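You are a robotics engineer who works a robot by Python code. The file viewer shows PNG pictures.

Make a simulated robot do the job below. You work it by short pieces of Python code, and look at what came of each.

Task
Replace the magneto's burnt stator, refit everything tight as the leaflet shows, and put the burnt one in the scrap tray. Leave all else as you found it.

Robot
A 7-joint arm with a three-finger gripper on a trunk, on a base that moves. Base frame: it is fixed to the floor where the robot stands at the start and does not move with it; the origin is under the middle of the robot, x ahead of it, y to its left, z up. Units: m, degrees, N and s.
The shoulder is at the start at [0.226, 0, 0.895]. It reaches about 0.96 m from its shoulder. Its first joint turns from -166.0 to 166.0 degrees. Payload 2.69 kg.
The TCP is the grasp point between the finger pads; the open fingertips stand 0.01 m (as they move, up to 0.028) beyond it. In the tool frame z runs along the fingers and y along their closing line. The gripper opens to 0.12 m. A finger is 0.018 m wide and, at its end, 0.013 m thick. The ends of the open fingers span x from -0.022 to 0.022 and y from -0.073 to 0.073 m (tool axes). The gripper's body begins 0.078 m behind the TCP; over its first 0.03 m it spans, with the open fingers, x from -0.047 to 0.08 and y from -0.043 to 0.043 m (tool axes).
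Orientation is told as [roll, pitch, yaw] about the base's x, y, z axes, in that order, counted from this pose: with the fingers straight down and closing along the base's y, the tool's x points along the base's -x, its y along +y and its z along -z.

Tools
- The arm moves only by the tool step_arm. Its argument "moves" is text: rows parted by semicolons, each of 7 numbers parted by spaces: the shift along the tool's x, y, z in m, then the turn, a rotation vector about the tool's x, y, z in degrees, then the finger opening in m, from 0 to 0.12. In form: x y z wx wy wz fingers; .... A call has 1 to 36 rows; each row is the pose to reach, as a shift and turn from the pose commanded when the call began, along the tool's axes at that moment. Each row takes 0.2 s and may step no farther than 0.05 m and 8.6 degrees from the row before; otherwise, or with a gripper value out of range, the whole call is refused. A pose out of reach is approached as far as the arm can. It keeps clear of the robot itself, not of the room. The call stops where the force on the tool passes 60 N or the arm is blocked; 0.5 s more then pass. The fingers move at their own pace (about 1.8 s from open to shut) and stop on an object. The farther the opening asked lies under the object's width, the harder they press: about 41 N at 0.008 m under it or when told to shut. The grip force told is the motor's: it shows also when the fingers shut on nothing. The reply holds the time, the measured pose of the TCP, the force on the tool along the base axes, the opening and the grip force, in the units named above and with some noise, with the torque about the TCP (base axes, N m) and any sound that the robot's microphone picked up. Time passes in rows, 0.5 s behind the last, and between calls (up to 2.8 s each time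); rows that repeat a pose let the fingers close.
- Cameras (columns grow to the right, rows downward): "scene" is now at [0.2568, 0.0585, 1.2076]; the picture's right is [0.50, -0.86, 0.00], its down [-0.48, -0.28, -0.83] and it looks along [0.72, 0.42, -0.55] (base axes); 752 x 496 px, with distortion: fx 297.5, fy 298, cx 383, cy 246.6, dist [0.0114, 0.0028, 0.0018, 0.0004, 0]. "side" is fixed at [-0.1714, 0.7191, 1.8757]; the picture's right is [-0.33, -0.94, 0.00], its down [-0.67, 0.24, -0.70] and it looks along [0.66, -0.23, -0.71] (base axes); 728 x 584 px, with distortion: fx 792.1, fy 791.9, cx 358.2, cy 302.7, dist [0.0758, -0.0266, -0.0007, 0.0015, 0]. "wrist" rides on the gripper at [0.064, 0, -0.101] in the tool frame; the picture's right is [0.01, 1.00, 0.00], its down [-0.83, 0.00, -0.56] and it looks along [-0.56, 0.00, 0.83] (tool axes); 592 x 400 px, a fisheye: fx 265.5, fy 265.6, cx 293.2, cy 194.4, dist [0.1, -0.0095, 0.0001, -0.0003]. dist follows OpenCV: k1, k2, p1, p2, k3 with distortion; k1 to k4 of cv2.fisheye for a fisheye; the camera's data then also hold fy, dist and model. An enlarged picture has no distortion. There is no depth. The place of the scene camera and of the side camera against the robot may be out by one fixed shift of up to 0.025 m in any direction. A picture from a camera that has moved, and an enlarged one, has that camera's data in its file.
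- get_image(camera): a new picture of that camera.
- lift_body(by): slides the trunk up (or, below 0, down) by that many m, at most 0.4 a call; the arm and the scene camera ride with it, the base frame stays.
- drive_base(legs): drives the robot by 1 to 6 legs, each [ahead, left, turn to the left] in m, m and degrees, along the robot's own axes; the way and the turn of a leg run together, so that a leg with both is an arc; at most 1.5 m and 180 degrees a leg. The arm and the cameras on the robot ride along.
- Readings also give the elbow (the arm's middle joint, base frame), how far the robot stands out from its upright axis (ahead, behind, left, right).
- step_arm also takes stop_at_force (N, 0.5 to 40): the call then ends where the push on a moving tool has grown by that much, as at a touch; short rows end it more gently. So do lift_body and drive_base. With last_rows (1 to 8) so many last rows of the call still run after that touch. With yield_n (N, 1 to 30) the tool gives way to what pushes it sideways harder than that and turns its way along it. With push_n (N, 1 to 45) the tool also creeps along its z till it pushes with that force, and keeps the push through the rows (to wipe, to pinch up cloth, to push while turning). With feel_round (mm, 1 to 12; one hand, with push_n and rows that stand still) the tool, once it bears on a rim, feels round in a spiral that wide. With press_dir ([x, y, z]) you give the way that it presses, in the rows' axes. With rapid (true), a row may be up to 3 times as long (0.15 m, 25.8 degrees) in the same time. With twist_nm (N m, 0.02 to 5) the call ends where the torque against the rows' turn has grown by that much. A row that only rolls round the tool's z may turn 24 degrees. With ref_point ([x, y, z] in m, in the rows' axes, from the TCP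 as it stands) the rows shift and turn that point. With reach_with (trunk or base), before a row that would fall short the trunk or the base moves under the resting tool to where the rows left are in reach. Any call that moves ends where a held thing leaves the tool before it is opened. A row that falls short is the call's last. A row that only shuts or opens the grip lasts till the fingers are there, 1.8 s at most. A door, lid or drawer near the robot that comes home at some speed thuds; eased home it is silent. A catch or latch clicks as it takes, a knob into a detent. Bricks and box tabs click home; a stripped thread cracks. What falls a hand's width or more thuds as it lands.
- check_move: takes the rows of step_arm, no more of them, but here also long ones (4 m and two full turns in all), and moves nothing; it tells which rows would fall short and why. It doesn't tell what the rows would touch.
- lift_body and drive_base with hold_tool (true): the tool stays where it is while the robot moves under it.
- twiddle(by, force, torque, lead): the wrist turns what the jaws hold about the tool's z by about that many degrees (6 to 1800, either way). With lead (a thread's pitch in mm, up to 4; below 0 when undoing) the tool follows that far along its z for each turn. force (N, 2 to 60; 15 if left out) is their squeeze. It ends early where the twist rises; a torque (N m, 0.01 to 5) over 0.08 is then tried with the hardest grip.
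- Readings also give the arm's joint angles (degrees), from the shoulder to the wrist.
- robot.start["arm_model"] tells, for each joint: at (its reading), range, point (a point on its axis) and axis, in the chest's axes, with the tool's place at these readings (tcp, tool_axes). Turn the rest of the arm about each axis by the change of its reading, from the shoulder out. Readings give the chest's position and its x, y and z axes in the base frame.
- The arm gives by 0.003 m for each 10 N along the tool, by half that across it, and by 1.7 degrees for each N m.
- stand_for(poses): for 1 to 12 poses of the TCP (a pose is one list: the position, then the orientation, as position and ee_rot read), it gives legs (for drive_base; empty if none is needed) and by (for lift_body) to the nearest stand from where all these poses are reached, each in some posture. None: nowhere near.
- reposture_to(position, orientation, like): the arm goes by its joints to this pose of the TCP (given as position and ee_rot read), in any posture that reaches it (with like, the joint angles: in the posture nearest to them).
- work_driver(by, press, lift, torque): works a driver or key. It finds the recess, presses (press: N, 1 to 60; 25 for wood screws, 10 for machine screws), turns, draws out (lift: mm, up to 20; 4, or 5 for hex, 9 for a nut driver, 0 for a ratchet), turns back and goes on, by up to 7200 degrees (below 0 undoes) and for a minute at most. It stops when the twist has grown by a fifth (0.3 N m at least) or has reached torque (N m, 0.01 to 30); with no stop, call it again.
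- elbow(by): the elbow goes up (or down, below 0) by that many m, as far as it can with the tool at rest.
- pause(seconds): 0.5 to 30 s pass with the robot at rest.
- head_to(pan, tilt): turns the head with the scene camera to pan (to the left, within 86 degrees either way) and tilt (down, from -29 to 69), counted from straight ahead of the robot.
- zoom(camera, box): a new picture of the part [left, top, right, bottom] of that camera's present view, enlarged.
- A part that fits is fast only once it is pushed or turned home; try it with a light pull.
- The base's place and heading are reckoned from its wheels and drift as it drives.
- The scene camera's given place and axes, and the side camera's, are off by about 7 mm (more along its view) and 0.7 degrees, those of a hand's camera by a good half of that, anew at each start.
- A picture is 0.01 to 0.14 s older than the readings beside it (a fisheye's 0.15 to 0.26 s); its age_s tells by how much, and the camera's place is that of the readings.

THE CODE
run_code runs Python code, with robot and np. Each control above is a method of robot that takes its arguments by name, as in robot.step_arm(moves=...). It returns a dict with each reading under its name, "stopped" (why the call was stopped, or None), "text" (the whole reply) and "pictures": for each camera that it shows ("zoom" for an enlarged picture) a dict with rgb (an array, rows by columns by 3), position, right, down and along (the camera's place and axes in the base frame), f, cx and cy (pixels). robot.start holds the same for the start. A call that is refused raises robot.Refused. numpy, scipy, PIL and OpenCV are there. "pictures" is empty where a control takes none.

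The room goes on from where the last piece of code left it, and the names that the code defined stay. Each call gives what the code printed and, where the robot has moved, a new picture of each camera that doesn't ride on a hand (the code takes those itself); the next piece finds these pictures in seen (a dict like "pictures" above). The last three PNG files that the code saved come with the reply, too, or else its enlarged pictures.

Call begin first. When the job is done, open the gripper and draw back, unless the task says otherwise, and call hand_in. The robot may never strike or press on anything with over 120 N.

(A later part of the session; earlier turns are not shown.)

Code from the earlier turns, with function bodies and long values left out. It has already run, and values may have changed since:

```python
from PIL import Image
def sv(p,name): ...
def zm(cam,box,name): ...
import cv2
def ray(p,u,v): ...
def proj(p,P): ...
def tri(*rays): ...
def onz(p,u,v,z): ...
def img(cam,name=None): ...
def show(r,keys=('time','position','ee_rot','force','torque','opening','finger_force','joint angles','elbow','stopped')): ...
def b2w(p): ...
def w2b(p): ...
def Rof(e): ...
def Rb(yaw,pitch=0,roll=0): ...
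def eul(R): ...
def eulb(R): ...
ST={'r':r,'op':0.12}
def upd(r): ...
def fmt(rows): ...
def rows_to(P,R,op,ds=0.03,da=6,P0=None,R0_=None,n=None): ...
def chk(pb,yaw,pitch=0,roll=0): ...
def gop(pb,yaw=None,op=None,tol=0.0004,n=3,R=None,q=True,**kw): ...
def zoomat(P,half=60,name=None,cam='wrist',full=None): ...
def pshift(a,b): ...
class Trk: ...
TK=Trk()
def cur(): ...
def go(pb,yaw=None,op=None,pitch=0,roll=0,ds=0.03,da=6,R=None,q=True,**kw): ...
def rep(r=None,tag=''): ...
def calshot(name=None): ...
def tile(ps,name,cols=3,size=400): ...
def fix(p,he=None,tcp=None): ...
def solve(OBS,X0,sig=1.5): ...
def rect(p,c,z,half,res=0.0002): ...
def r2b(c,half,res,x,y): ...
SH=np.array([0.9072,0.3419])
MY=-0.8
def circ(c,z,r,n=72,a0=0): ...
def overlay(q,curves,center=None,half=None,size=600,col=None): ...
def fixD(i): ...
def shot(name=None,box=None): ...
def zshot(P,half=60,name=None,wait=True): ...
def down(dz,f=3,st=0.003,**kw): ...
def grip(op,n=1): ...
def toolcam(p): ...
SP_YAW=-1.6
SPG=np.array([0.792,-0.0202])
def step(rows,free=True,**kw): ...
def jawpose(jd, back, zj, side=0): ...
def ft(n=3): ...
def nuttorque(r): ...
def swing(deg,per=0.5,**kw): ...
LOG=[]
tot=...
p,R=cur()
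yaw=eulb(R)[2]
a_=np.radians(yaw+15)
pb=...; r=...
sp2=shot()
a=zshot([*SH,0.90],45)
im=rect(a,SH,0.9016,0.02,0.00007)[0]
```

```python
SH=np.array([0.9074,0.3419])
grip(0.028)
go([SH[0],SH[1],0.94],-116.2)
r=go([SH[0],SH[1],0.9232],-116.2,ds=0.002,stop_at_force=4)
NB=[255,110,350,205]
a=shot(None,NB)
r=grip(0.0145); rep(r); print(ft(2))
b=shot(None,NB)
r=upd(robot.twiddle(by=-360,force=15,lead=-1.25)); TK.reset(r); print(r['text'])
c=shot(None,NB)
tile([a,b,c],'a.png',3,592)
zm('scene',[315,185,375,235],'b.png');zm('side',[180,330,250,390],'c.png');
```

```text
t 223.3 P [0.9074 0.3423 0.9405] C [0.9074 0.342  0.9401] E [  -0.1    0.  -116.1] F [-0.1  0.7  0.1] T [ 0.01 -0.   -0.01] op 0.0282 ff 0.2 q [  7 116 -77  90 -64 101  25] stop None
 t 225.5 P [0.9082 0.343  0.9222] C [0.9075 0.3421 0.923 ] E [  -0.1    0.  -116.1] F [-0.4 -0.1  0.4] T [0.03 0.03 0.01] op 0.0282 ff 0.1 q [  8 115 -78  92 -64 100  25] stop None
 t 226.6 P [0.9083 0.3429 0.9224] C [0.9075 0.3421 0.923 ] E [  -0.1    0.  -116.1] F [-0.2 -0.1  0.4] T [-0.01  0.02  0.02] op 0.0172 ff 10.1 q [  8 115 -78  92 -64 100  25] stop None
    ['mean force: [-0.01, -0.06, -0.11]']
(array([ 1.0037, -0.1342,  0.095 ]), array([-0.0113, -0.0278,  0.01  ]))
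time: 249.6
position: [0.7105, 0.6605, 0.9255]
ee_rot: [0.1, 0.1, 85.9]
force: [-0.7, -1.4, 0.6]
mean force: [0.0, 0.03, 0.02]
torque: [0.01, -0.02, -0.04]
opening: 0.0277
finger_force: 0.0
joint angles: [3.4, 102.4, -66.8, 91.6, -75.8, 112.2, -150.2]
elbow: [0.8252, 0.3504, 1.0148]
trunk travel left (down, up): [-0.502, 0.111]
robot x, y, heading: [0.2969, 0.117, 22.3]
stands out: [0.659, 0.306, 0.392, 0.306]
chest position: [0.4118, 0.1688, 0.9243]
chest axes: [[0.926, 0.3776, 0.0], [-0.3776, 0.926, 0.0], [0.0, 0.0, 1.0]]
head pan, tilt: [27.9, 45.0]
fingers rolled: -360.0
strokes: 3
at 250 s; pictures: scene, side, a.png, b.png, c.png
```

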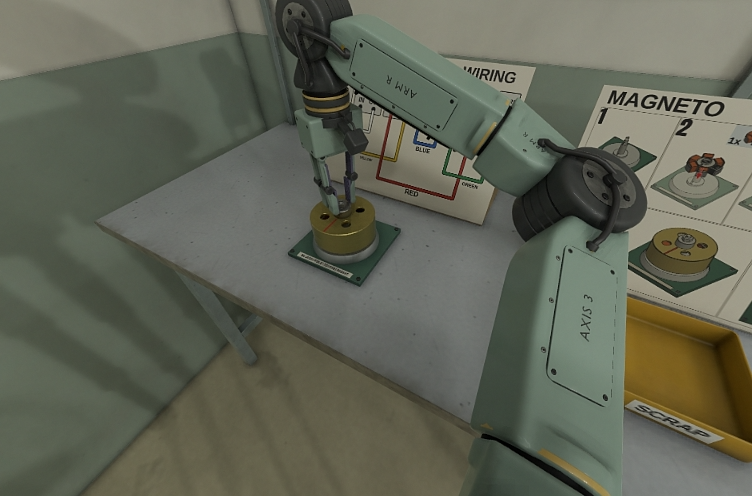

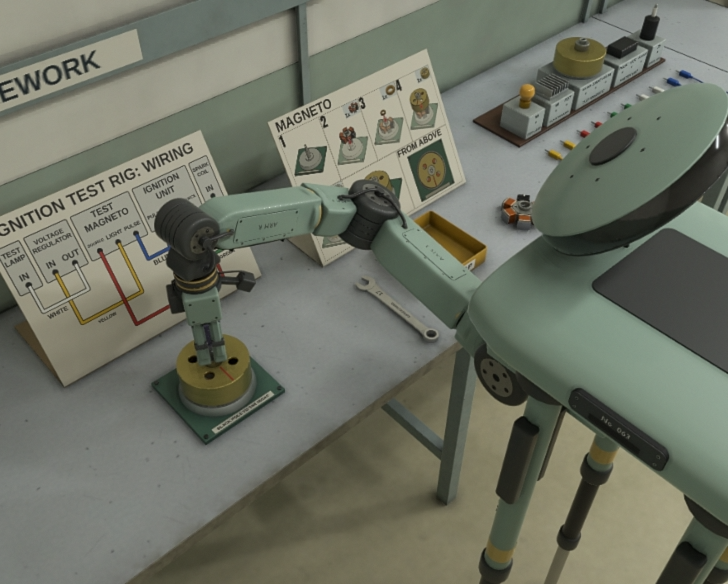

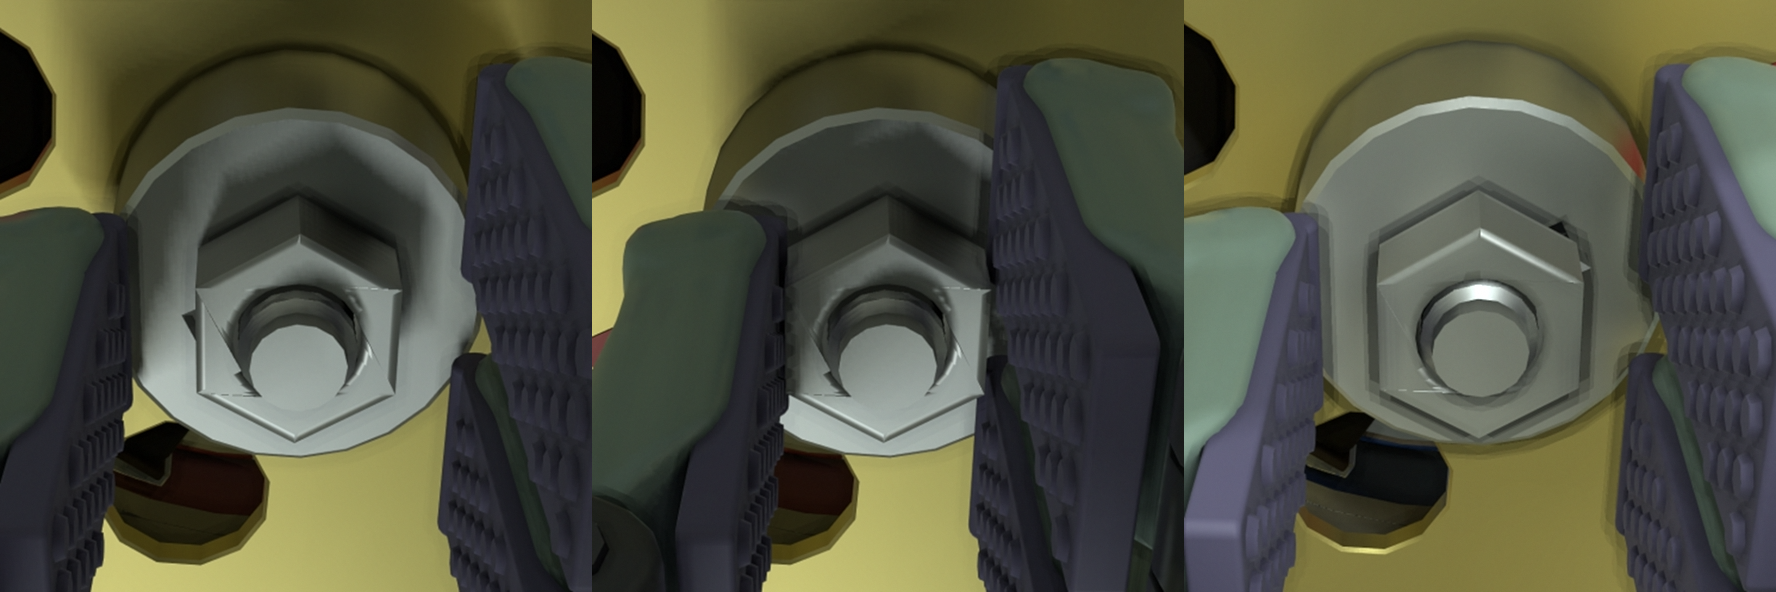

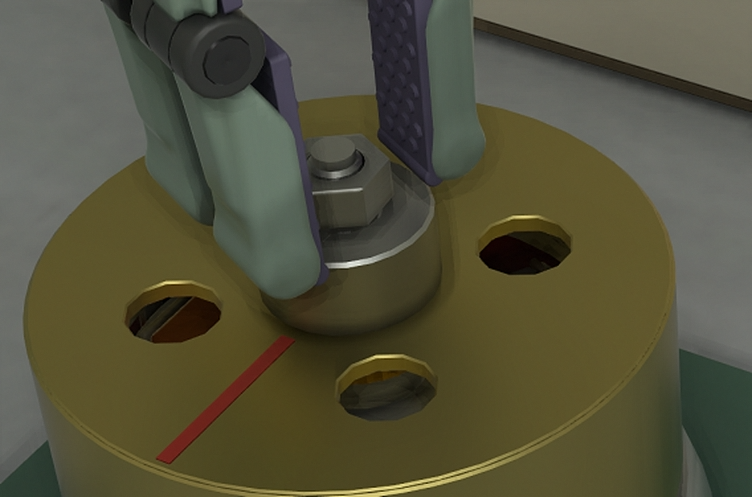

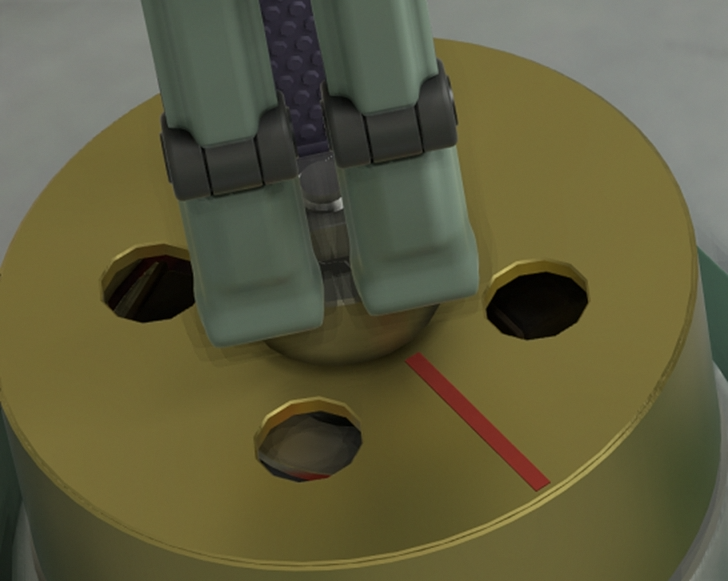

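```python
go([SH[0],SH[1],0.96],63.8)
r=upd(robot.lift_body(by=0.09,hold_tool=True)); TK.reset(r); rep(r)
go([SH[0]-0.10,SH[1],0.95],0,op=0.06)
a=zshot([*SH,0.90],30)
cv_=[circ(SH,0.8932,0.0098,6,3.8),circ(SH,0.9013,0.0098,6,3.8),circ(SH,0.9063,0.004)]
Image.fromarray(overlay(a,cv_,[*SH,0.9],250,900)).save('a.png'); print(w2b(ST['r']['elbow']))
```

```text
t 251.0 P [0.9078 0.3429 0.9599] C [0.9076 0.3424 0.9599] E [ 0.2  0.1 63.7] F [0.2 0.2 1. ] T [0.02 0.04 0.02] op 0.0143 ff 0.1 q [   4  111  -70   88  -69  110 -153] stop None
 t 252.8 P [0.909  0.3418 0.9585] C [0.909  0.3418 0.9585] E [ 0.1  0.  63.7] F [ 0.5 -0.1 -0.7] T [ 0.01 -0.    0.  ] op 0.0143 ff 0.0 q [   7  104  -76   97  -74  102 -151] stop None
 t 255.4 P [0.8068 0.3429 0.9501] C [0.8071 0.3424 0.9499] E [ 0.  -0.4  0.1] F [0.1 0.5 0. ] T [-0.04 -0.07  0.  ] op 0.06 ff 0.0 q [  8 111 -78 112 -66  93 -73] stop None
[ 0.8813 -0.0093  1.152 ]
at 256 s; pictures: scene, side, a.png
```

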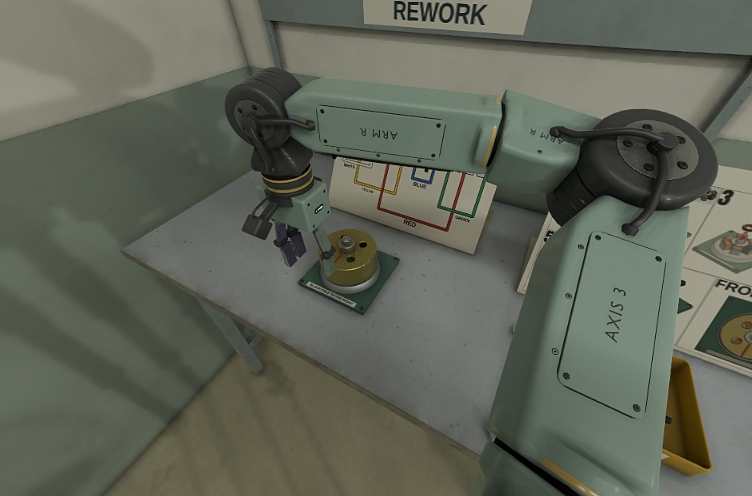

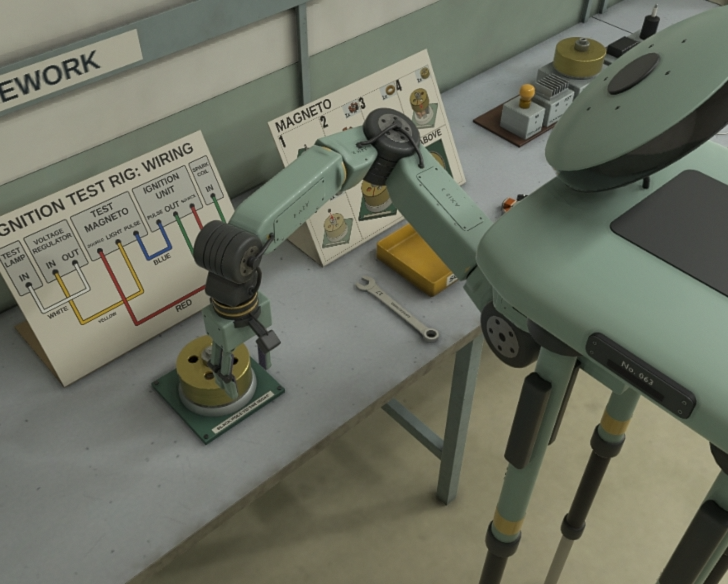

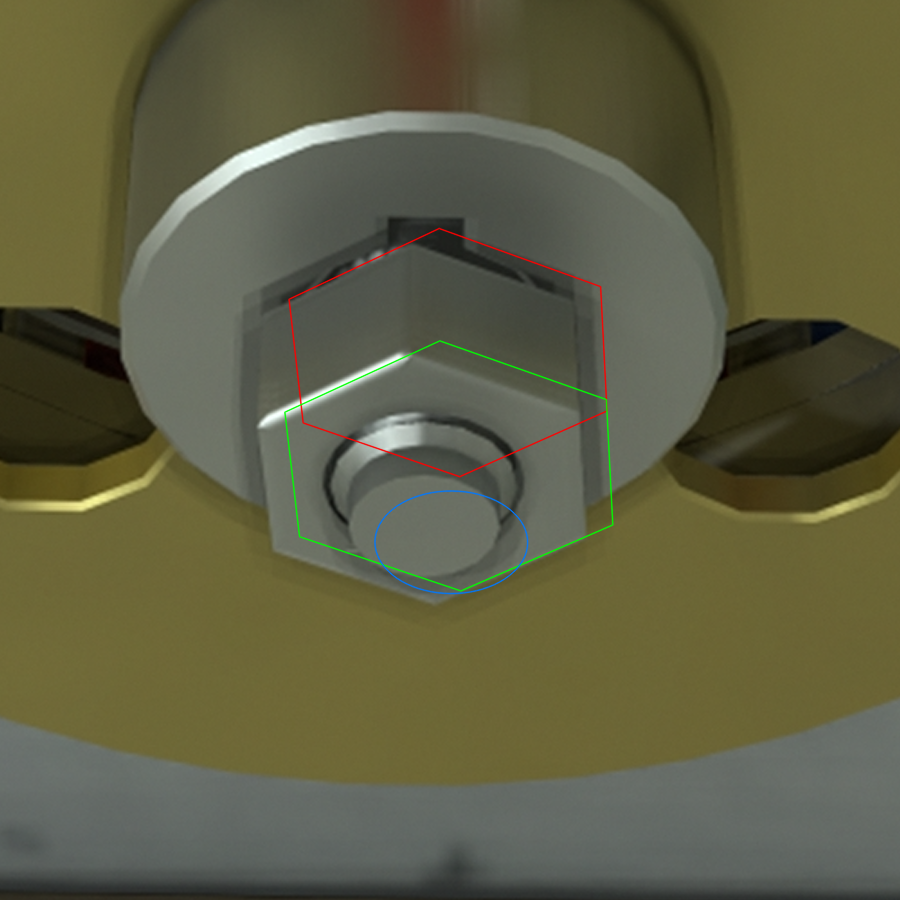

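```python
def twid(**kw):
    r=upd(robot.twiddle(**kw)); TK.reset(r); ST['op']=r['opening']; rep(r); return r
def settle(pb,yaw,n=3,d=0.006,**kw):
    # a few small hops straight up and back, for fresh readings
    for i in range(n):
        go(np.array(pb)+[0,0,d*(1+0.3*i)],yaw,q=False,**kw); go(pb,yaw,q=False,**kw)
go([SH[0],SH[1],0.95],-116.2,op=0.028)
settle([SH[0],SH[1],0.94],-116.2,2)
a=shot(None,NB); print(w2b(onz(a,297,300,0.9063)))
cv_=[circ(SH,0.9031,0.0098,6,3.8),circ(SH,0.9063,0.004)]
Image.fromarray(overlay(a,cv_,[*SH,0.9],200,700)).save('a.png'); print(w2b(ST['r']['elbow']))
```

```text
 t 260.4 P [0.9068 0.343  0.9516] C [0.9072 0.3423 0.9506] E [  -0.1   -0.3 -116.2] F [ 0.1 -0.1  0.2] T [ 0.01 -0.04  0.03] op 0.0279 ff 0.0 q [  8 110 -82  97 -69  95  27] stop None
[0.9069 0.3405 0.9063]
[ 0.8832 -0.0173  1.1388]
at 263 s; pictures: scene, side, a.png
```

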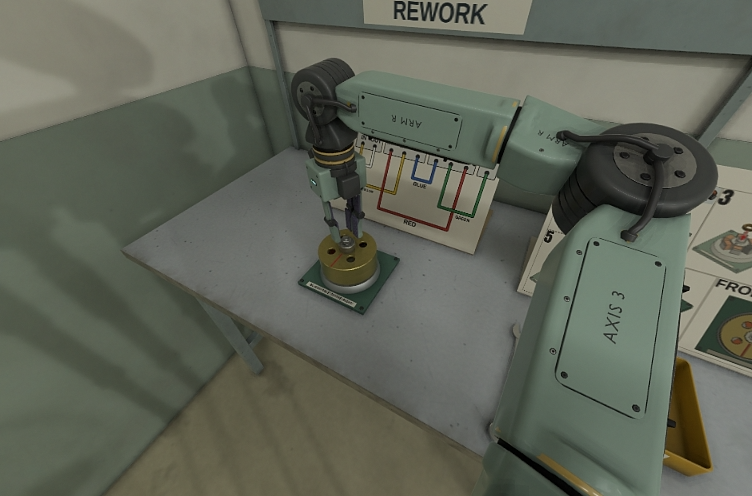

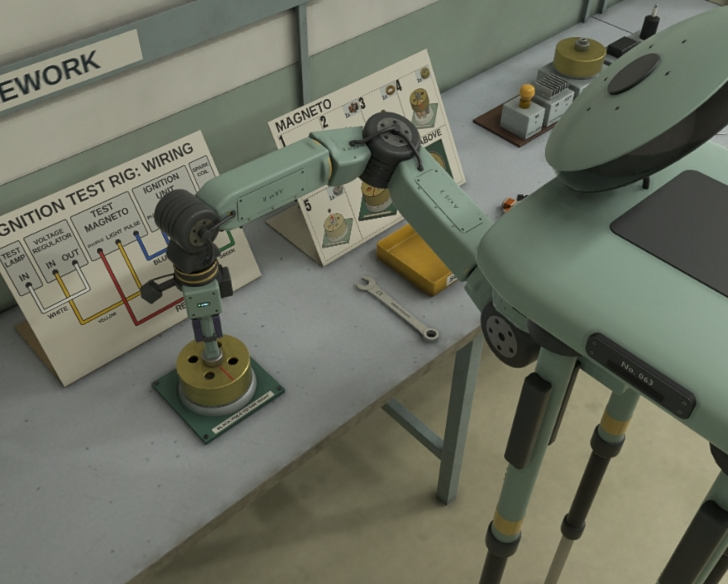

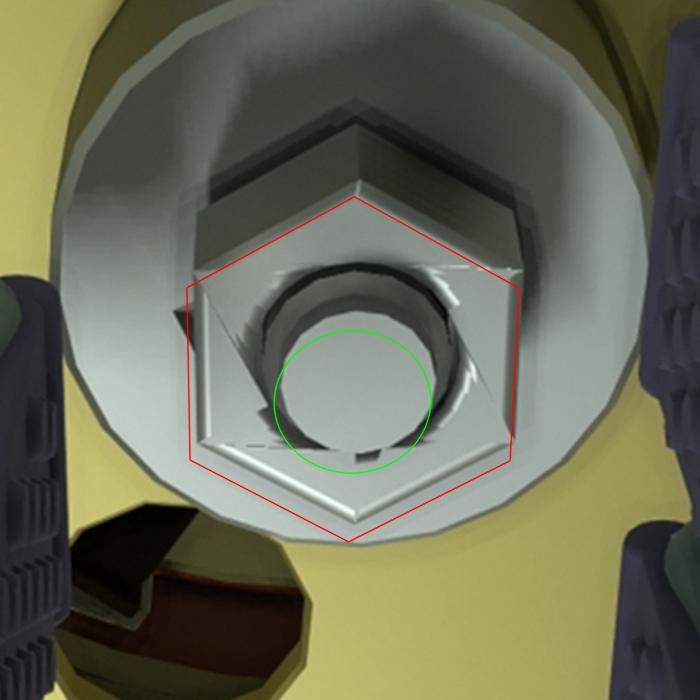

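```python
r=go([SH[0]+0.0003,SH[1]+0.0003,0.924],-116.2,ds=0.003,stop_at_force=4)
a=shot(None,NB)
r=twid(by=-1080,force=15,lead=-1.5); print(w2b(r['elbow']))
c=shot(None,NB)
tile([a,c],'a.png',2,592)
zm('side',[180,330,250,390],'c.png');
```

```text
t 265.1 P [0.9069 0.3409 0.9235] C [0.9076 0.342  0.9239] E [   0.     0.1 -116. ] F [ 0.6 -0.4  0.2] T [ 0.02 -0.03  0.  ] op 0.0279 ff 0.1 q [  9 108 -84 100 -71  92  28] stop None
 t 309.8 P [0.9074 0.3417 0.9312] C [0.9074 0.3417 0.9312] E [ 0.1 -0.5 63.8] F [ 0.9 -0.7  0.5] T [-0.02  0.01  0.01] op 0.017 ff 40.9 q [   8  100  -76   99  -78  101 -150] stop it has come off its thread and is still held
    ['fingers rolled: -720.0', 'strokes: 5', 'stopped: it has come off its thread and is still held']
[ 0.8985 -0.0126  1.086 ]
at 310 s; pictures: scene, side, a.png, c.png
```

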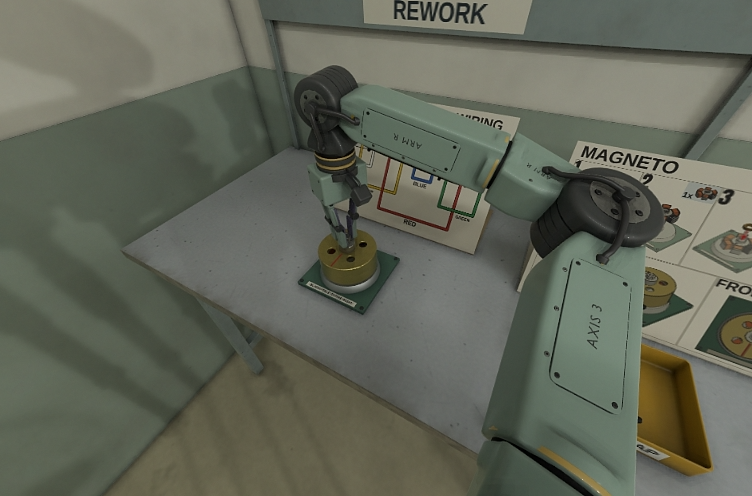

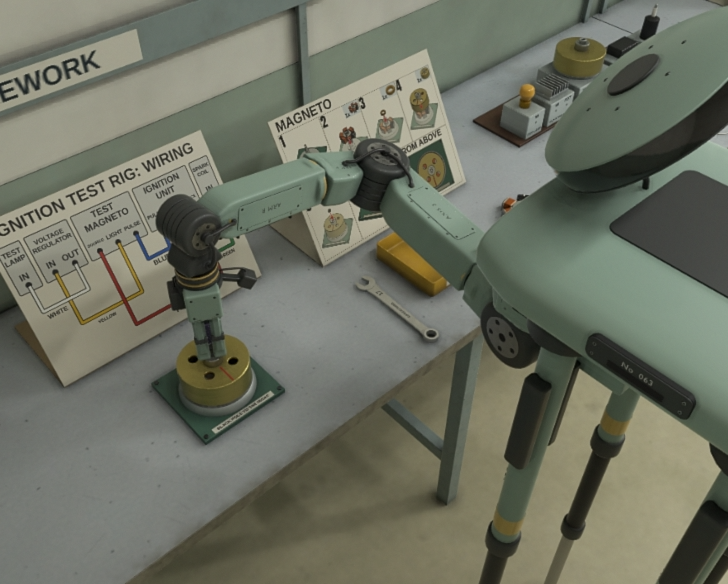

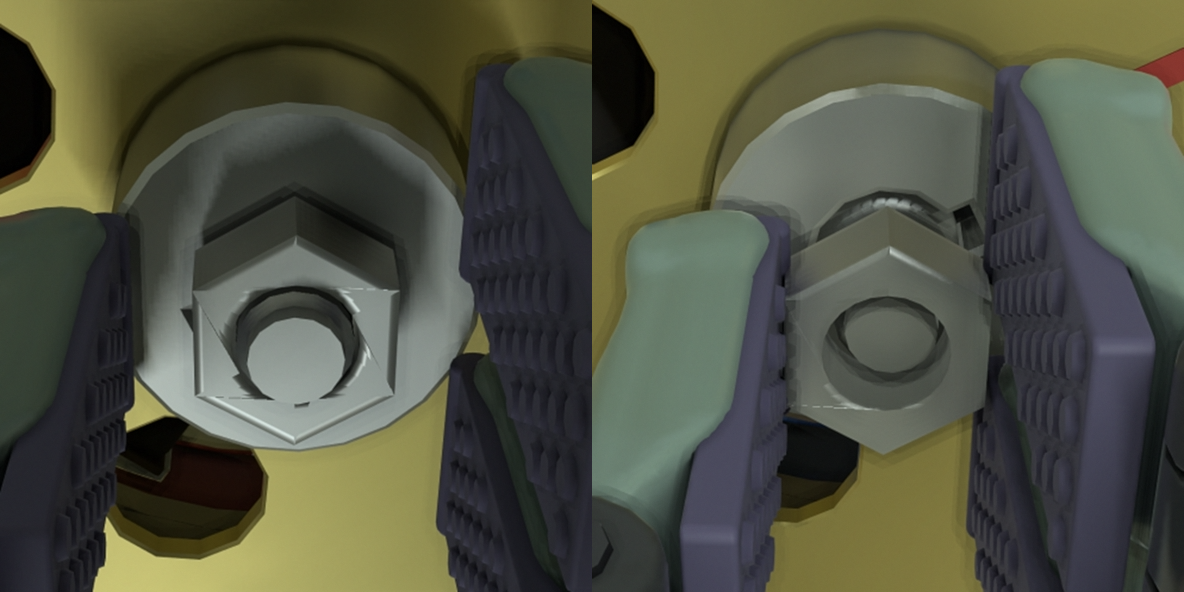

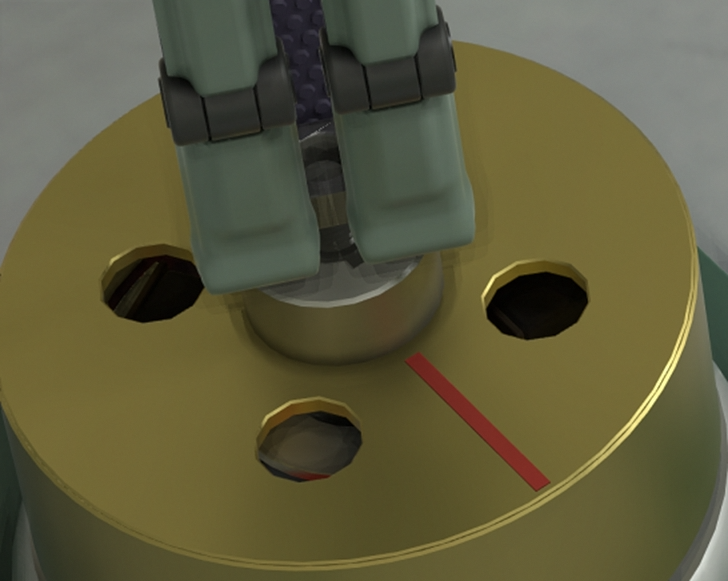

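```python
ST['op']=0.0
p=w2b(cur()[0]); r=go(p+[0,0,0.02],ds=0.002,stop_at_force=5)
NUTHELD=shot(None,NB)
if not r['stopped']:
    go([SH[0],SH[1],0.97],0)
    NUTP=np.array([0.80,0.21])
    go([*NUTP,0.95],0)
    go([*NUTP,0.84],0)
    r=go([*NUTP,0.826],0,ds=0.0007,stop_at_force=2.5)
    print(ft(1))
b=shot(None,NB)
tile([NUTHELD,b],'a.png',2,592)
```

```text
t 312.6 P [0.9074 0.3413 0.9512] C [0.9074 0.3415 0.9512] E [ 0.1 -0.5 63.8] F [ 0.2  0.6 -0.7] T [0.   0.   0.03] op 0.017 ff 41.3 q [   8  105  -77   98  -74  100 -151] stop None
 t 315.7 P [0.9078 0.3416 0.9693] C [0.9075 0.3418 0.9698] E [ 0.1  0.  -0.1] F [-0.8  0.1  0.2] T [0.04 0.04 0.02] op 0.017 ff 42.0 q [  8 112 -81  96 -67  96 -89] stop None
 t 317.3 P [0.7999 0.2091 0.9497] C [0.8    0.2097 0.9499] E [0. 0. 0.] F [-0.2  0.2 -0.6] T [0.03 0.01 0.01] op 0.017 ff 40.8 q [ 32 111 -68 129 -61  92 -78] stop None
 t 318.5 P [0.7993 0.2116 0.8415] C [0.7997 0.2105 0.8404] E [-0.  -0.1  0. ] F [ 0.7 -0.4 -0.6] T [-0.01  0.02 -0.02] op 0.017 ff 40.3 q [ 30 105 -84 136 -76  84 -74] stop None
 t 322.9 P [0.8008 0.2101 0.8276] C [0.8008 0.2101 0.8276] E [0. 0. 0.] F [-0.4 -0.8  0.8] T [-0.    0.02 -0.01] op 0.017 ff 40.7 q [ 30 104 -86 136 -78  83 -74] stop stopped in row 20: the force on the tool changed by as much as was asked; the commanded pose now lies on the row's line, as far along as the tool got
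    ["stopped in row 20: the force on the tool changed by as much as was asked; the commanded pose now lies on the row's line, as far along as the tool got"]
(array([-0.154 ,  0.0196,  0.48  ]), array([-0.0055,  0.013 ,  0.02  ]))
at 324 s; pictures: scene, side, a.png
```

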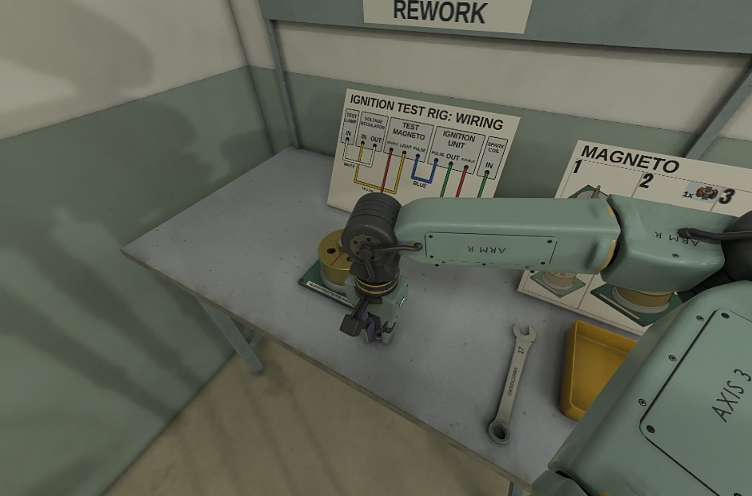

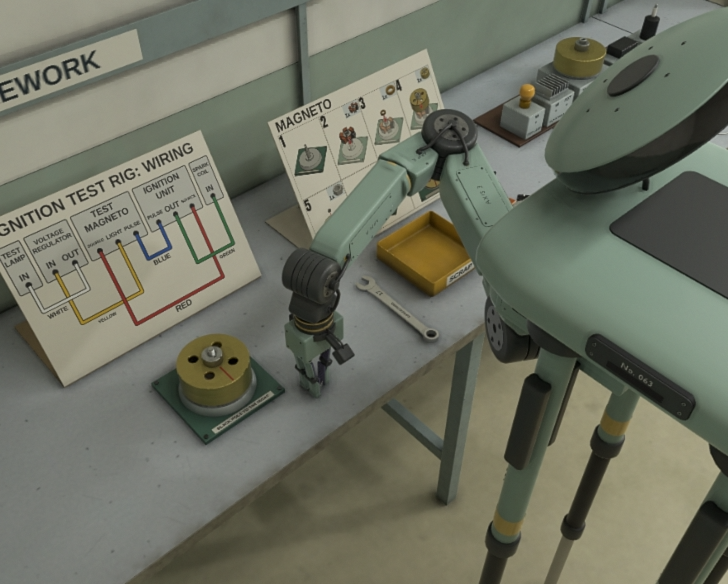

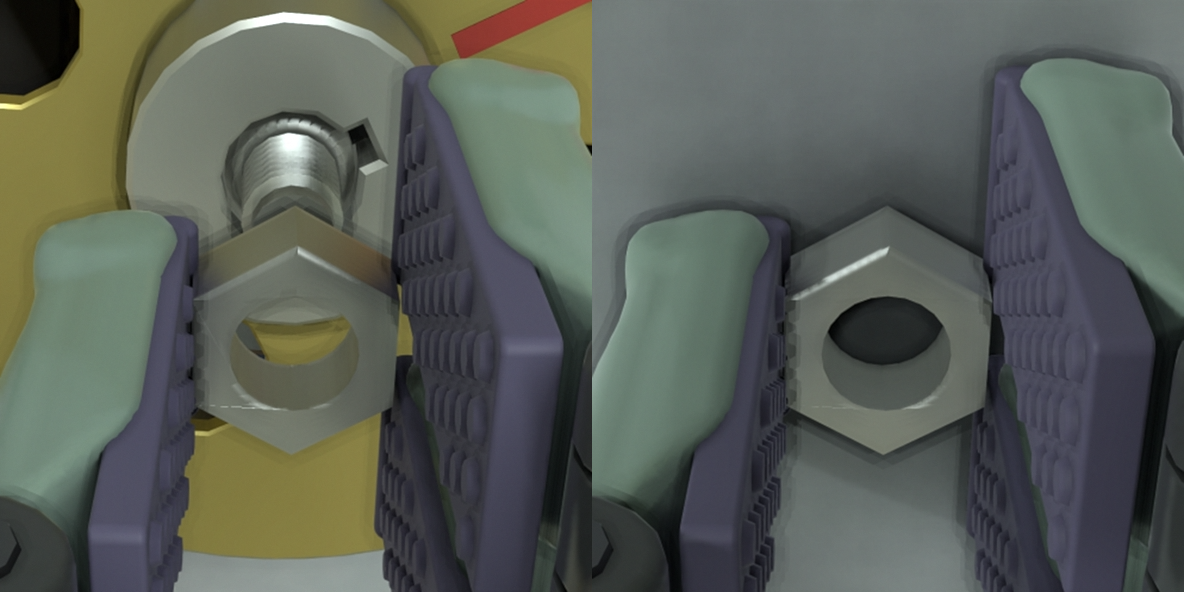

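```python
grip(0.028)
go([*NUTP,0.85],0,ds=0.01)
n1=shot(None,[255,70,350,165])
go([*NUTP,0.96],0,op=0.05)
go([*SH,0.96],MY)
go([*SH,0.935],MY)
a=zshot([*SH,0.893],50)
cv_=[circ(SH,0.8925,0.0168),circ(SH,0.9063,0.004)]
tile([n1,overlay(a,cv_,[*SH,0.893],250,592)],'a.png',2,592)
im=rect(a,SH,0.8932,0.02,0.00005)[0]; cv2.drawMarker(im,(400,400),(255,0,0),0,800,1); Image.fromarray(im).save('b.png')
```

```text
t 325.5 P [0.7992 0.2104 0.8503] C [0.7997 0.2102 0.8501] E [0. 0. 0.] F [ 0.1  0.3 -0.4] T [ 0.04 -0.02 -0.03] op 0.0284 ff 0.0 q [ 31 105 -83 136 -74  84 -75] stop None
 t 327.3 P [0.7999 0.2088 0.961 ] C [0.7999 0.2095 0.9603] E [ 0.1 -0.1  0. ] F [-0.7 -0.2  0.4] T [-0.04 -0.01  0.03] op 0.0504 ff 0.0 q [ 32 111 -67 128 -60  94 -78] stop None
 t 328.9 P [0.9065 0.3422 0.9577] C [0.9071 0.3422 0.9589] E [-0.6  0.5 -0.5] F [-0.6 -0.1  0.2] T [ 0.01 -0.05 -0.01] op 0.0504 ff 0.2 q [  8 111 -82  96 -68  96 -89] stop None
 t 329.5 P [0.907  0.3403 0.9353] C [0.9074 0.3415 0.9351] E [-0.2 -0.1 -1. ] F [-0.5  0.2  0.8] T [ 0.    0.03 -0.02] op 0.0504 ff 0.1 q [  9 110 -83  99 -70  94 -87] stop None
at 330 s; pictures: scene, side, a.png, b.png
```

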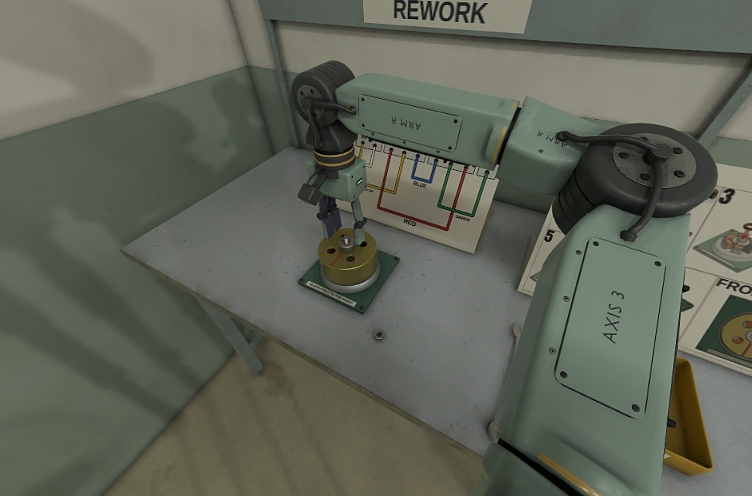

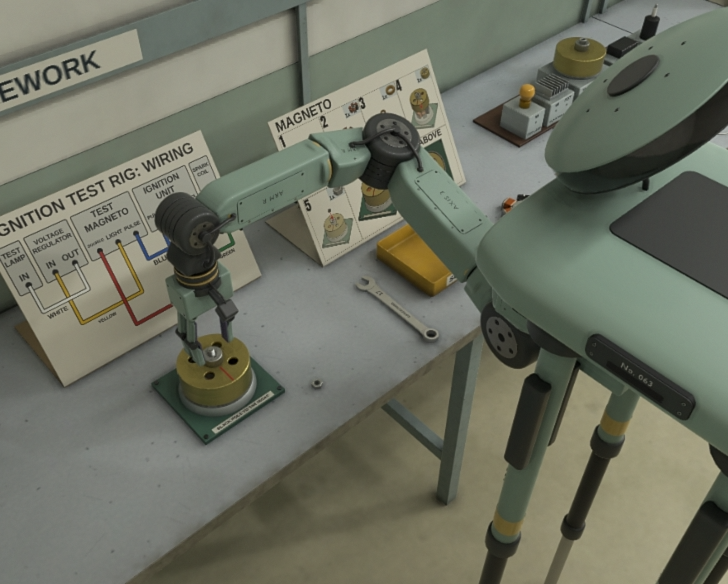

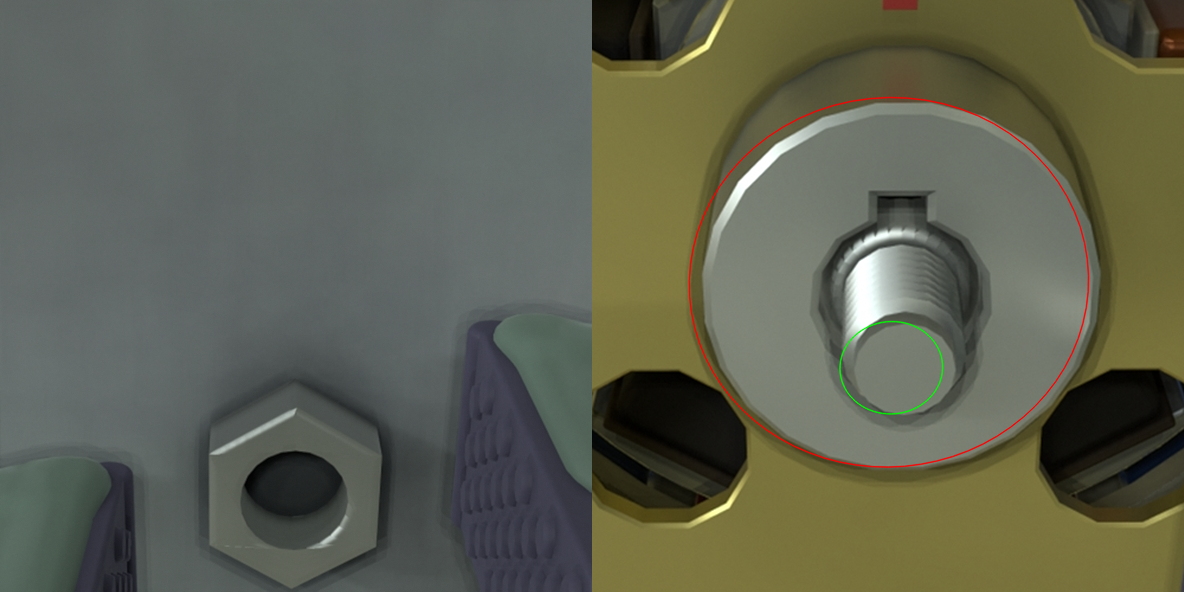

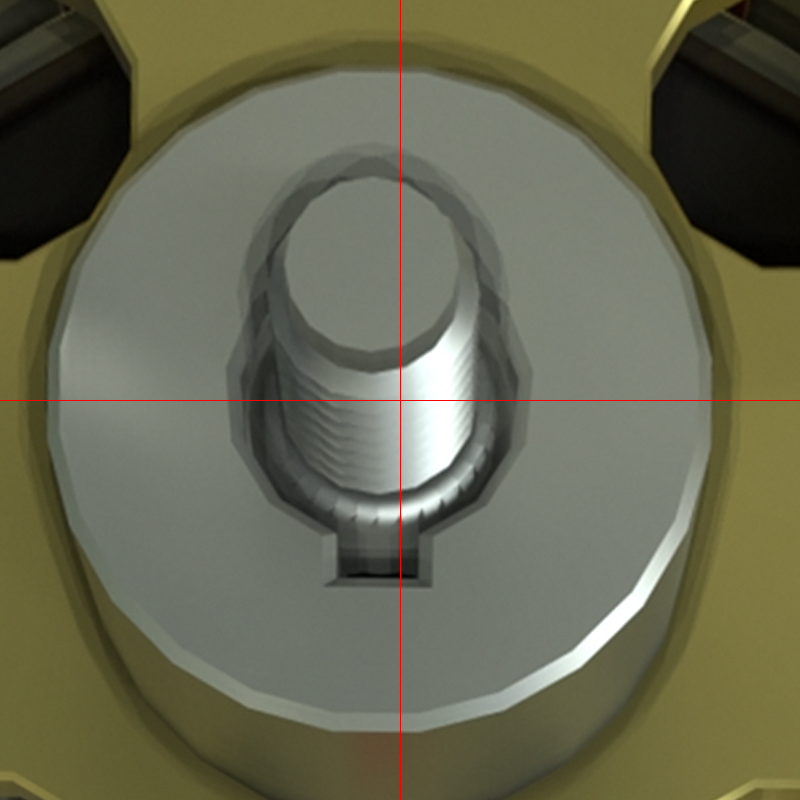

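```python
def fitcirc(p,c,z,r,search=0.003,arc=(0,360),res=0.00005,sign=0,rr=0.0):
    half=r+search+0.0015+rr
    im,U,V=rect(p,c,z,half,res); f=cv2.GaussianBlur(im.astype(np.float32),(0,0),1.5)
    gx=cv2.Sobel(f,cv2.CV_32F,1,0); gy=cv2.Sobel(f,cv2.CV_32F,0,1); n=im.shape[0]; c0=(n-1)/2
    a=np.radians(np.linspace(arc[0],arc[1],120,endpoint=False)); ex,ey=-np.sin(a),-np.cos(a)   # angle from +u toward +v
    def score(dx,dy,rad):
        x=(c0+dx[...,None]+rad*ex).astype(np.float32); y=(c0+dy[...,None]+rad*ey).astype(np.float32)
        sh=x.shape; x=x.reshape(-1,len(a)); y=y.reshape(-1,len(a))
        g=cv2.remap(gx,x,y,cv2.INTER_LINEAR)*ex[None,:,None]+cv2.remap(gy,x,y,cv2.INTER_LINEAR)*ey[None,:,None]
        return np.sqrt(np.linalg.norm(g,axis=2)).mean(1).reshape(sh[:-1])
    s=int(search/res); g=np.arange(-s,s+1,1.0); DX,DY=np.meshgrid(g,g); best=None
    for rad in ([r] if rr==0 else np.arange(r-rr,r+rr+1e-9,0.0001)):
        S=score(DX,DY,rad/res); k=np.unravel_index(np.argmax(S),S.shape)
        if best is None or S[k]>best[0]: best=(S[k],DX[k],DY[k],rad)
    cc=np.array([c[0]-best[2]*res,c[1]-best[1]*res])
    cv2.circle(im,(int((c0+best[1])*16),int((c0+best[2])*16)),int(best[3]/res*16),(255,0,0),1,cv2.LINE_AA,4)
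    return cc,best[3],im
cc,rad,im=fitcirc(a,SH,0.8925,0.0167,rr=0.0004); print(cc,rad)
r=go([cc[0],cc[1],0.912],MY,op=0.044,ds=0.004,stop_at_force=4)
a=zshot([*SH,0.893],60)
cc2,rad,im2=fitcirc(a,SH,0.8925,0.0167,rr=0.0004); print(cc2,rad,w2b(cur()[0]))
r=go([cc2[0],cc2[1],0.9072],MY,ds=0.001,stop_at_force=3)
r=grip(0.0); rep(r); print(ft(2))
FWH0=shot(None,[225,80,385,240])
tile([im,im2,FWH0],'a.png',3,592)
```

```text
[0.9077 0.3429] 0.016699999999999996
 t 331.6 P [0.9082 0.3436 0.9108] C [0.9078 0.3431 0.9117] E [-0.2 -0.1 -1. ] F [-0.5  0.7  1. ] T [ 0.04  0.   -0.02] op 0.0445 ff 0.1 q [  9 108 -85 100 -72  92 -87] stop None
[0.9067 0.3423] 0.016699999999999996 [0.9078 0.3431 0.9117]
 t 333.4 P [0.9081 0.3427 0.9075] C [0.907  0.3424 0.9072] E [-0.2 -0.1 -1. ] F [-0.8  0.2  0.1] T [ 0.03 -0.02  0.02] op 0.0445 ff 0.0 q [  9 108 -86 100 -72  91 -87] stop None
 t 334.3 P [0.9064 0.342  0.9079] C [0.9069 0.3423 0.9074] E [-0.1 -0.2 -0.5] F [0.  0.  0.7] T [-0.02 -0.06  0.04] op 0.0334 ff 40.7 q [  9 108 -85 100 -72  91 -87] stop None
    ['mean force: [-0.09, 0.21, 0.45]']
(array([0.0002, 0.2915, 0.06  ]), array([ 0.0036, -0.0177,  0.015 ]))
at 336 s; pictures: scene, side, a.png
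```

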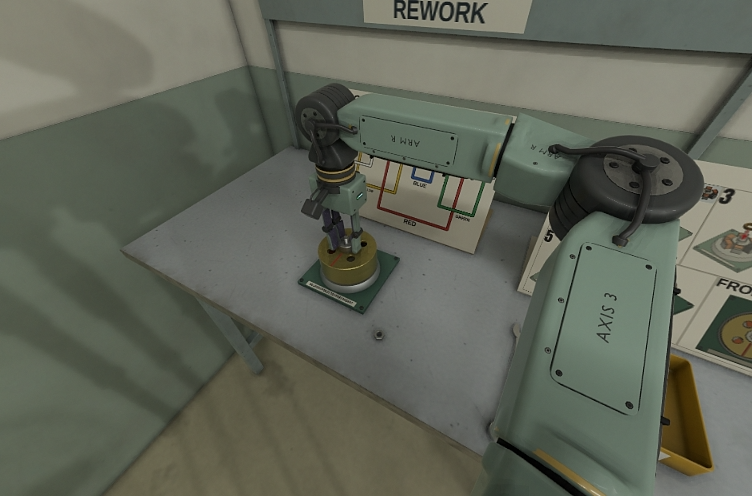

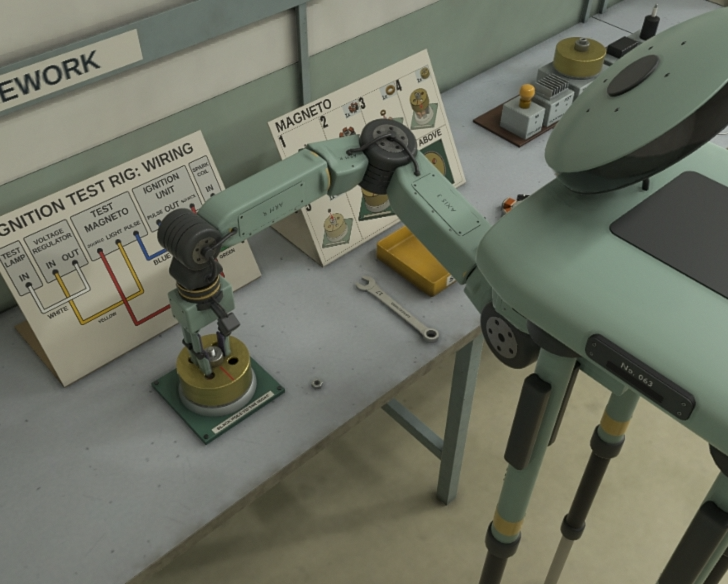

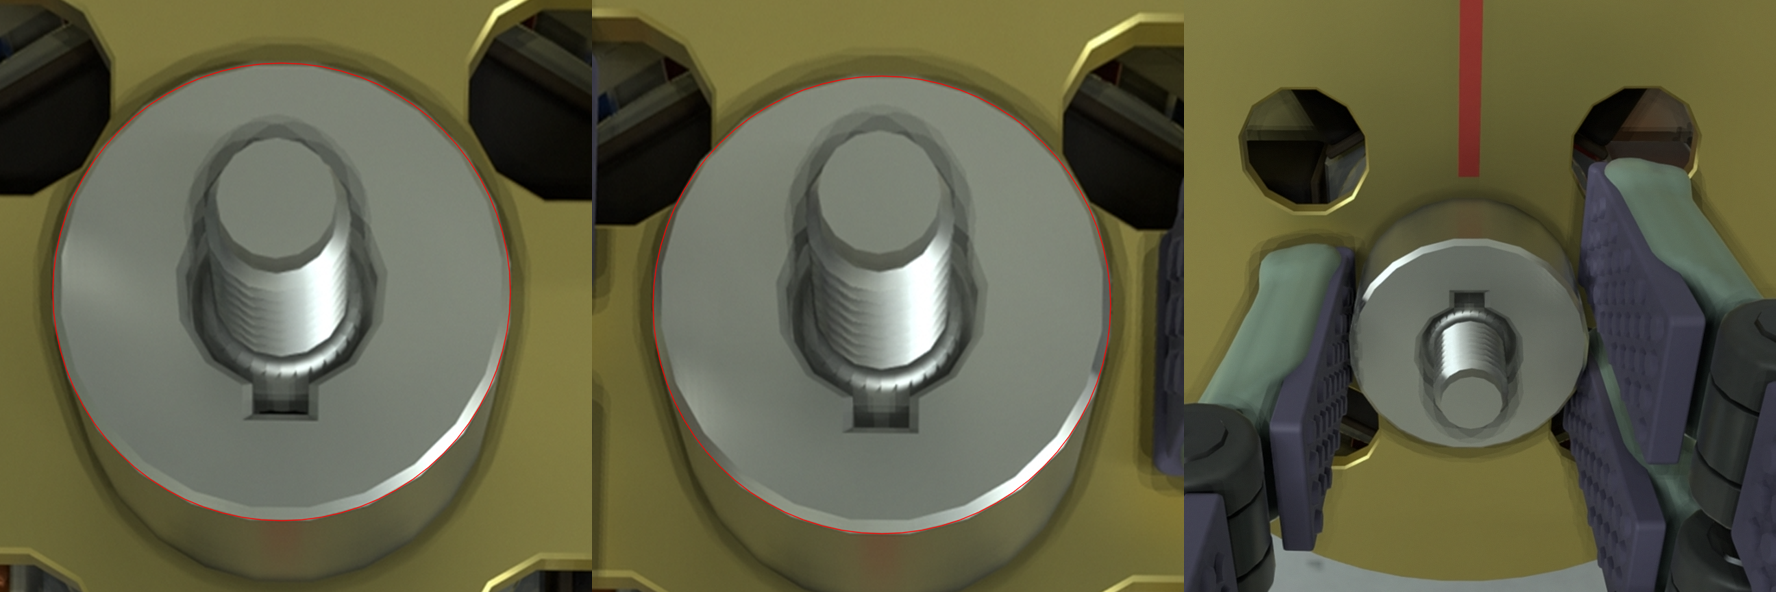

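```python
FW0=w2b(cur()[0]); FWR0=cur()[1]; print(FW0)
def relz(dz,st=0.002,**kw):
    p,R=cur(); n=max(1,int(np.ceil(abs(dz)/st-1e-6))); d=R.T@np.array([0,0,dz])
    return step([list(d*(i/n))+[0,0,0,ST['op']] for i in range(1,n+1)],free=False,**kw)
h=0
for dz in (0.002,0.002,0.003,0.004,0.005,0.007,0.007,0.01,0.01,0.01,0.01):
    r=relz(dz,0.001 if h<0.01 else 0.002); h+=dz; r=upd(robot.pause(seconds=0.5))
    print(round(h,3),w2b(r['position']),np.round(w2b(r['mean force']),1),np.round(w2b(r['torque']),2),r['opening'],r['stopped'])
    if r['stopped'] or np.linalg.norm(r['mean force'])>40: break
FWH1=shot(None,[225,80,385,240])
tile([FWH0,FWH1],'a.png',2,592)
zm('side',[140,300,300,450],'c.png');
```

```text
[0.9069 0.3423 0.9074]
0.002 [0.9064 0.342  0.9079] [-0.1  0.1 -2.5] [0.06 0.04 0.05] 0.0334 None
0.004 [0.9065 0.342  0.908 ] [-0.5 -0.4 -8.4] [-0.01  0.04  0.02] 0.0334 None
0.007 [0.9068 0.3421 0.9102] [ -1.5  -0.7 -11. ] [ 0.02  0.08 -0.01] 0.0334 None
0.011 [0.9073 0.3415 0.9146] [ -2.   -1.3 -11.3] [-0.06  0.07  0.  ] 0.0334 None
0.016 [0.9063 0.3439 0.9193] [ -1.7  -1.2 -11.1] [-0.02  0.08  0.  ] 0.0334 None
0.023 [0.908  0.3416 0.926 ] [ -0.3   0.1 -11.2] [0.   0.03 0.03] 0.0334 None
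0.03 [0.906  0.3425 0.9391] [ -0.6   0.2 -11.2] [-0.02 -0.01  0.04] 0.0334 None
0.04 [0.9058 0.3431 0.9468] [ -0.2   0.  -10.9] [-0.03  0.02  0.01] 0.0334 None
0.05 [0.9058 0.3421 0.9582] [ -0.4  -0.1 -11. ] [-0.04  0.04  0.02] 0.0334 None
0.06 [0.9062 0.3433 0.9678] [  0.2   0.3 -10.9] [-0.03  0.06 -0.03] 0.0334 None
0.07 [0.9057 0.3424 0.978 ] [  0.6  -0.1 -11. ] [ 0.01 -0.   -0.02] 0.0334 None
at 354 s; pictures: scene, side, a.png, c.png
```

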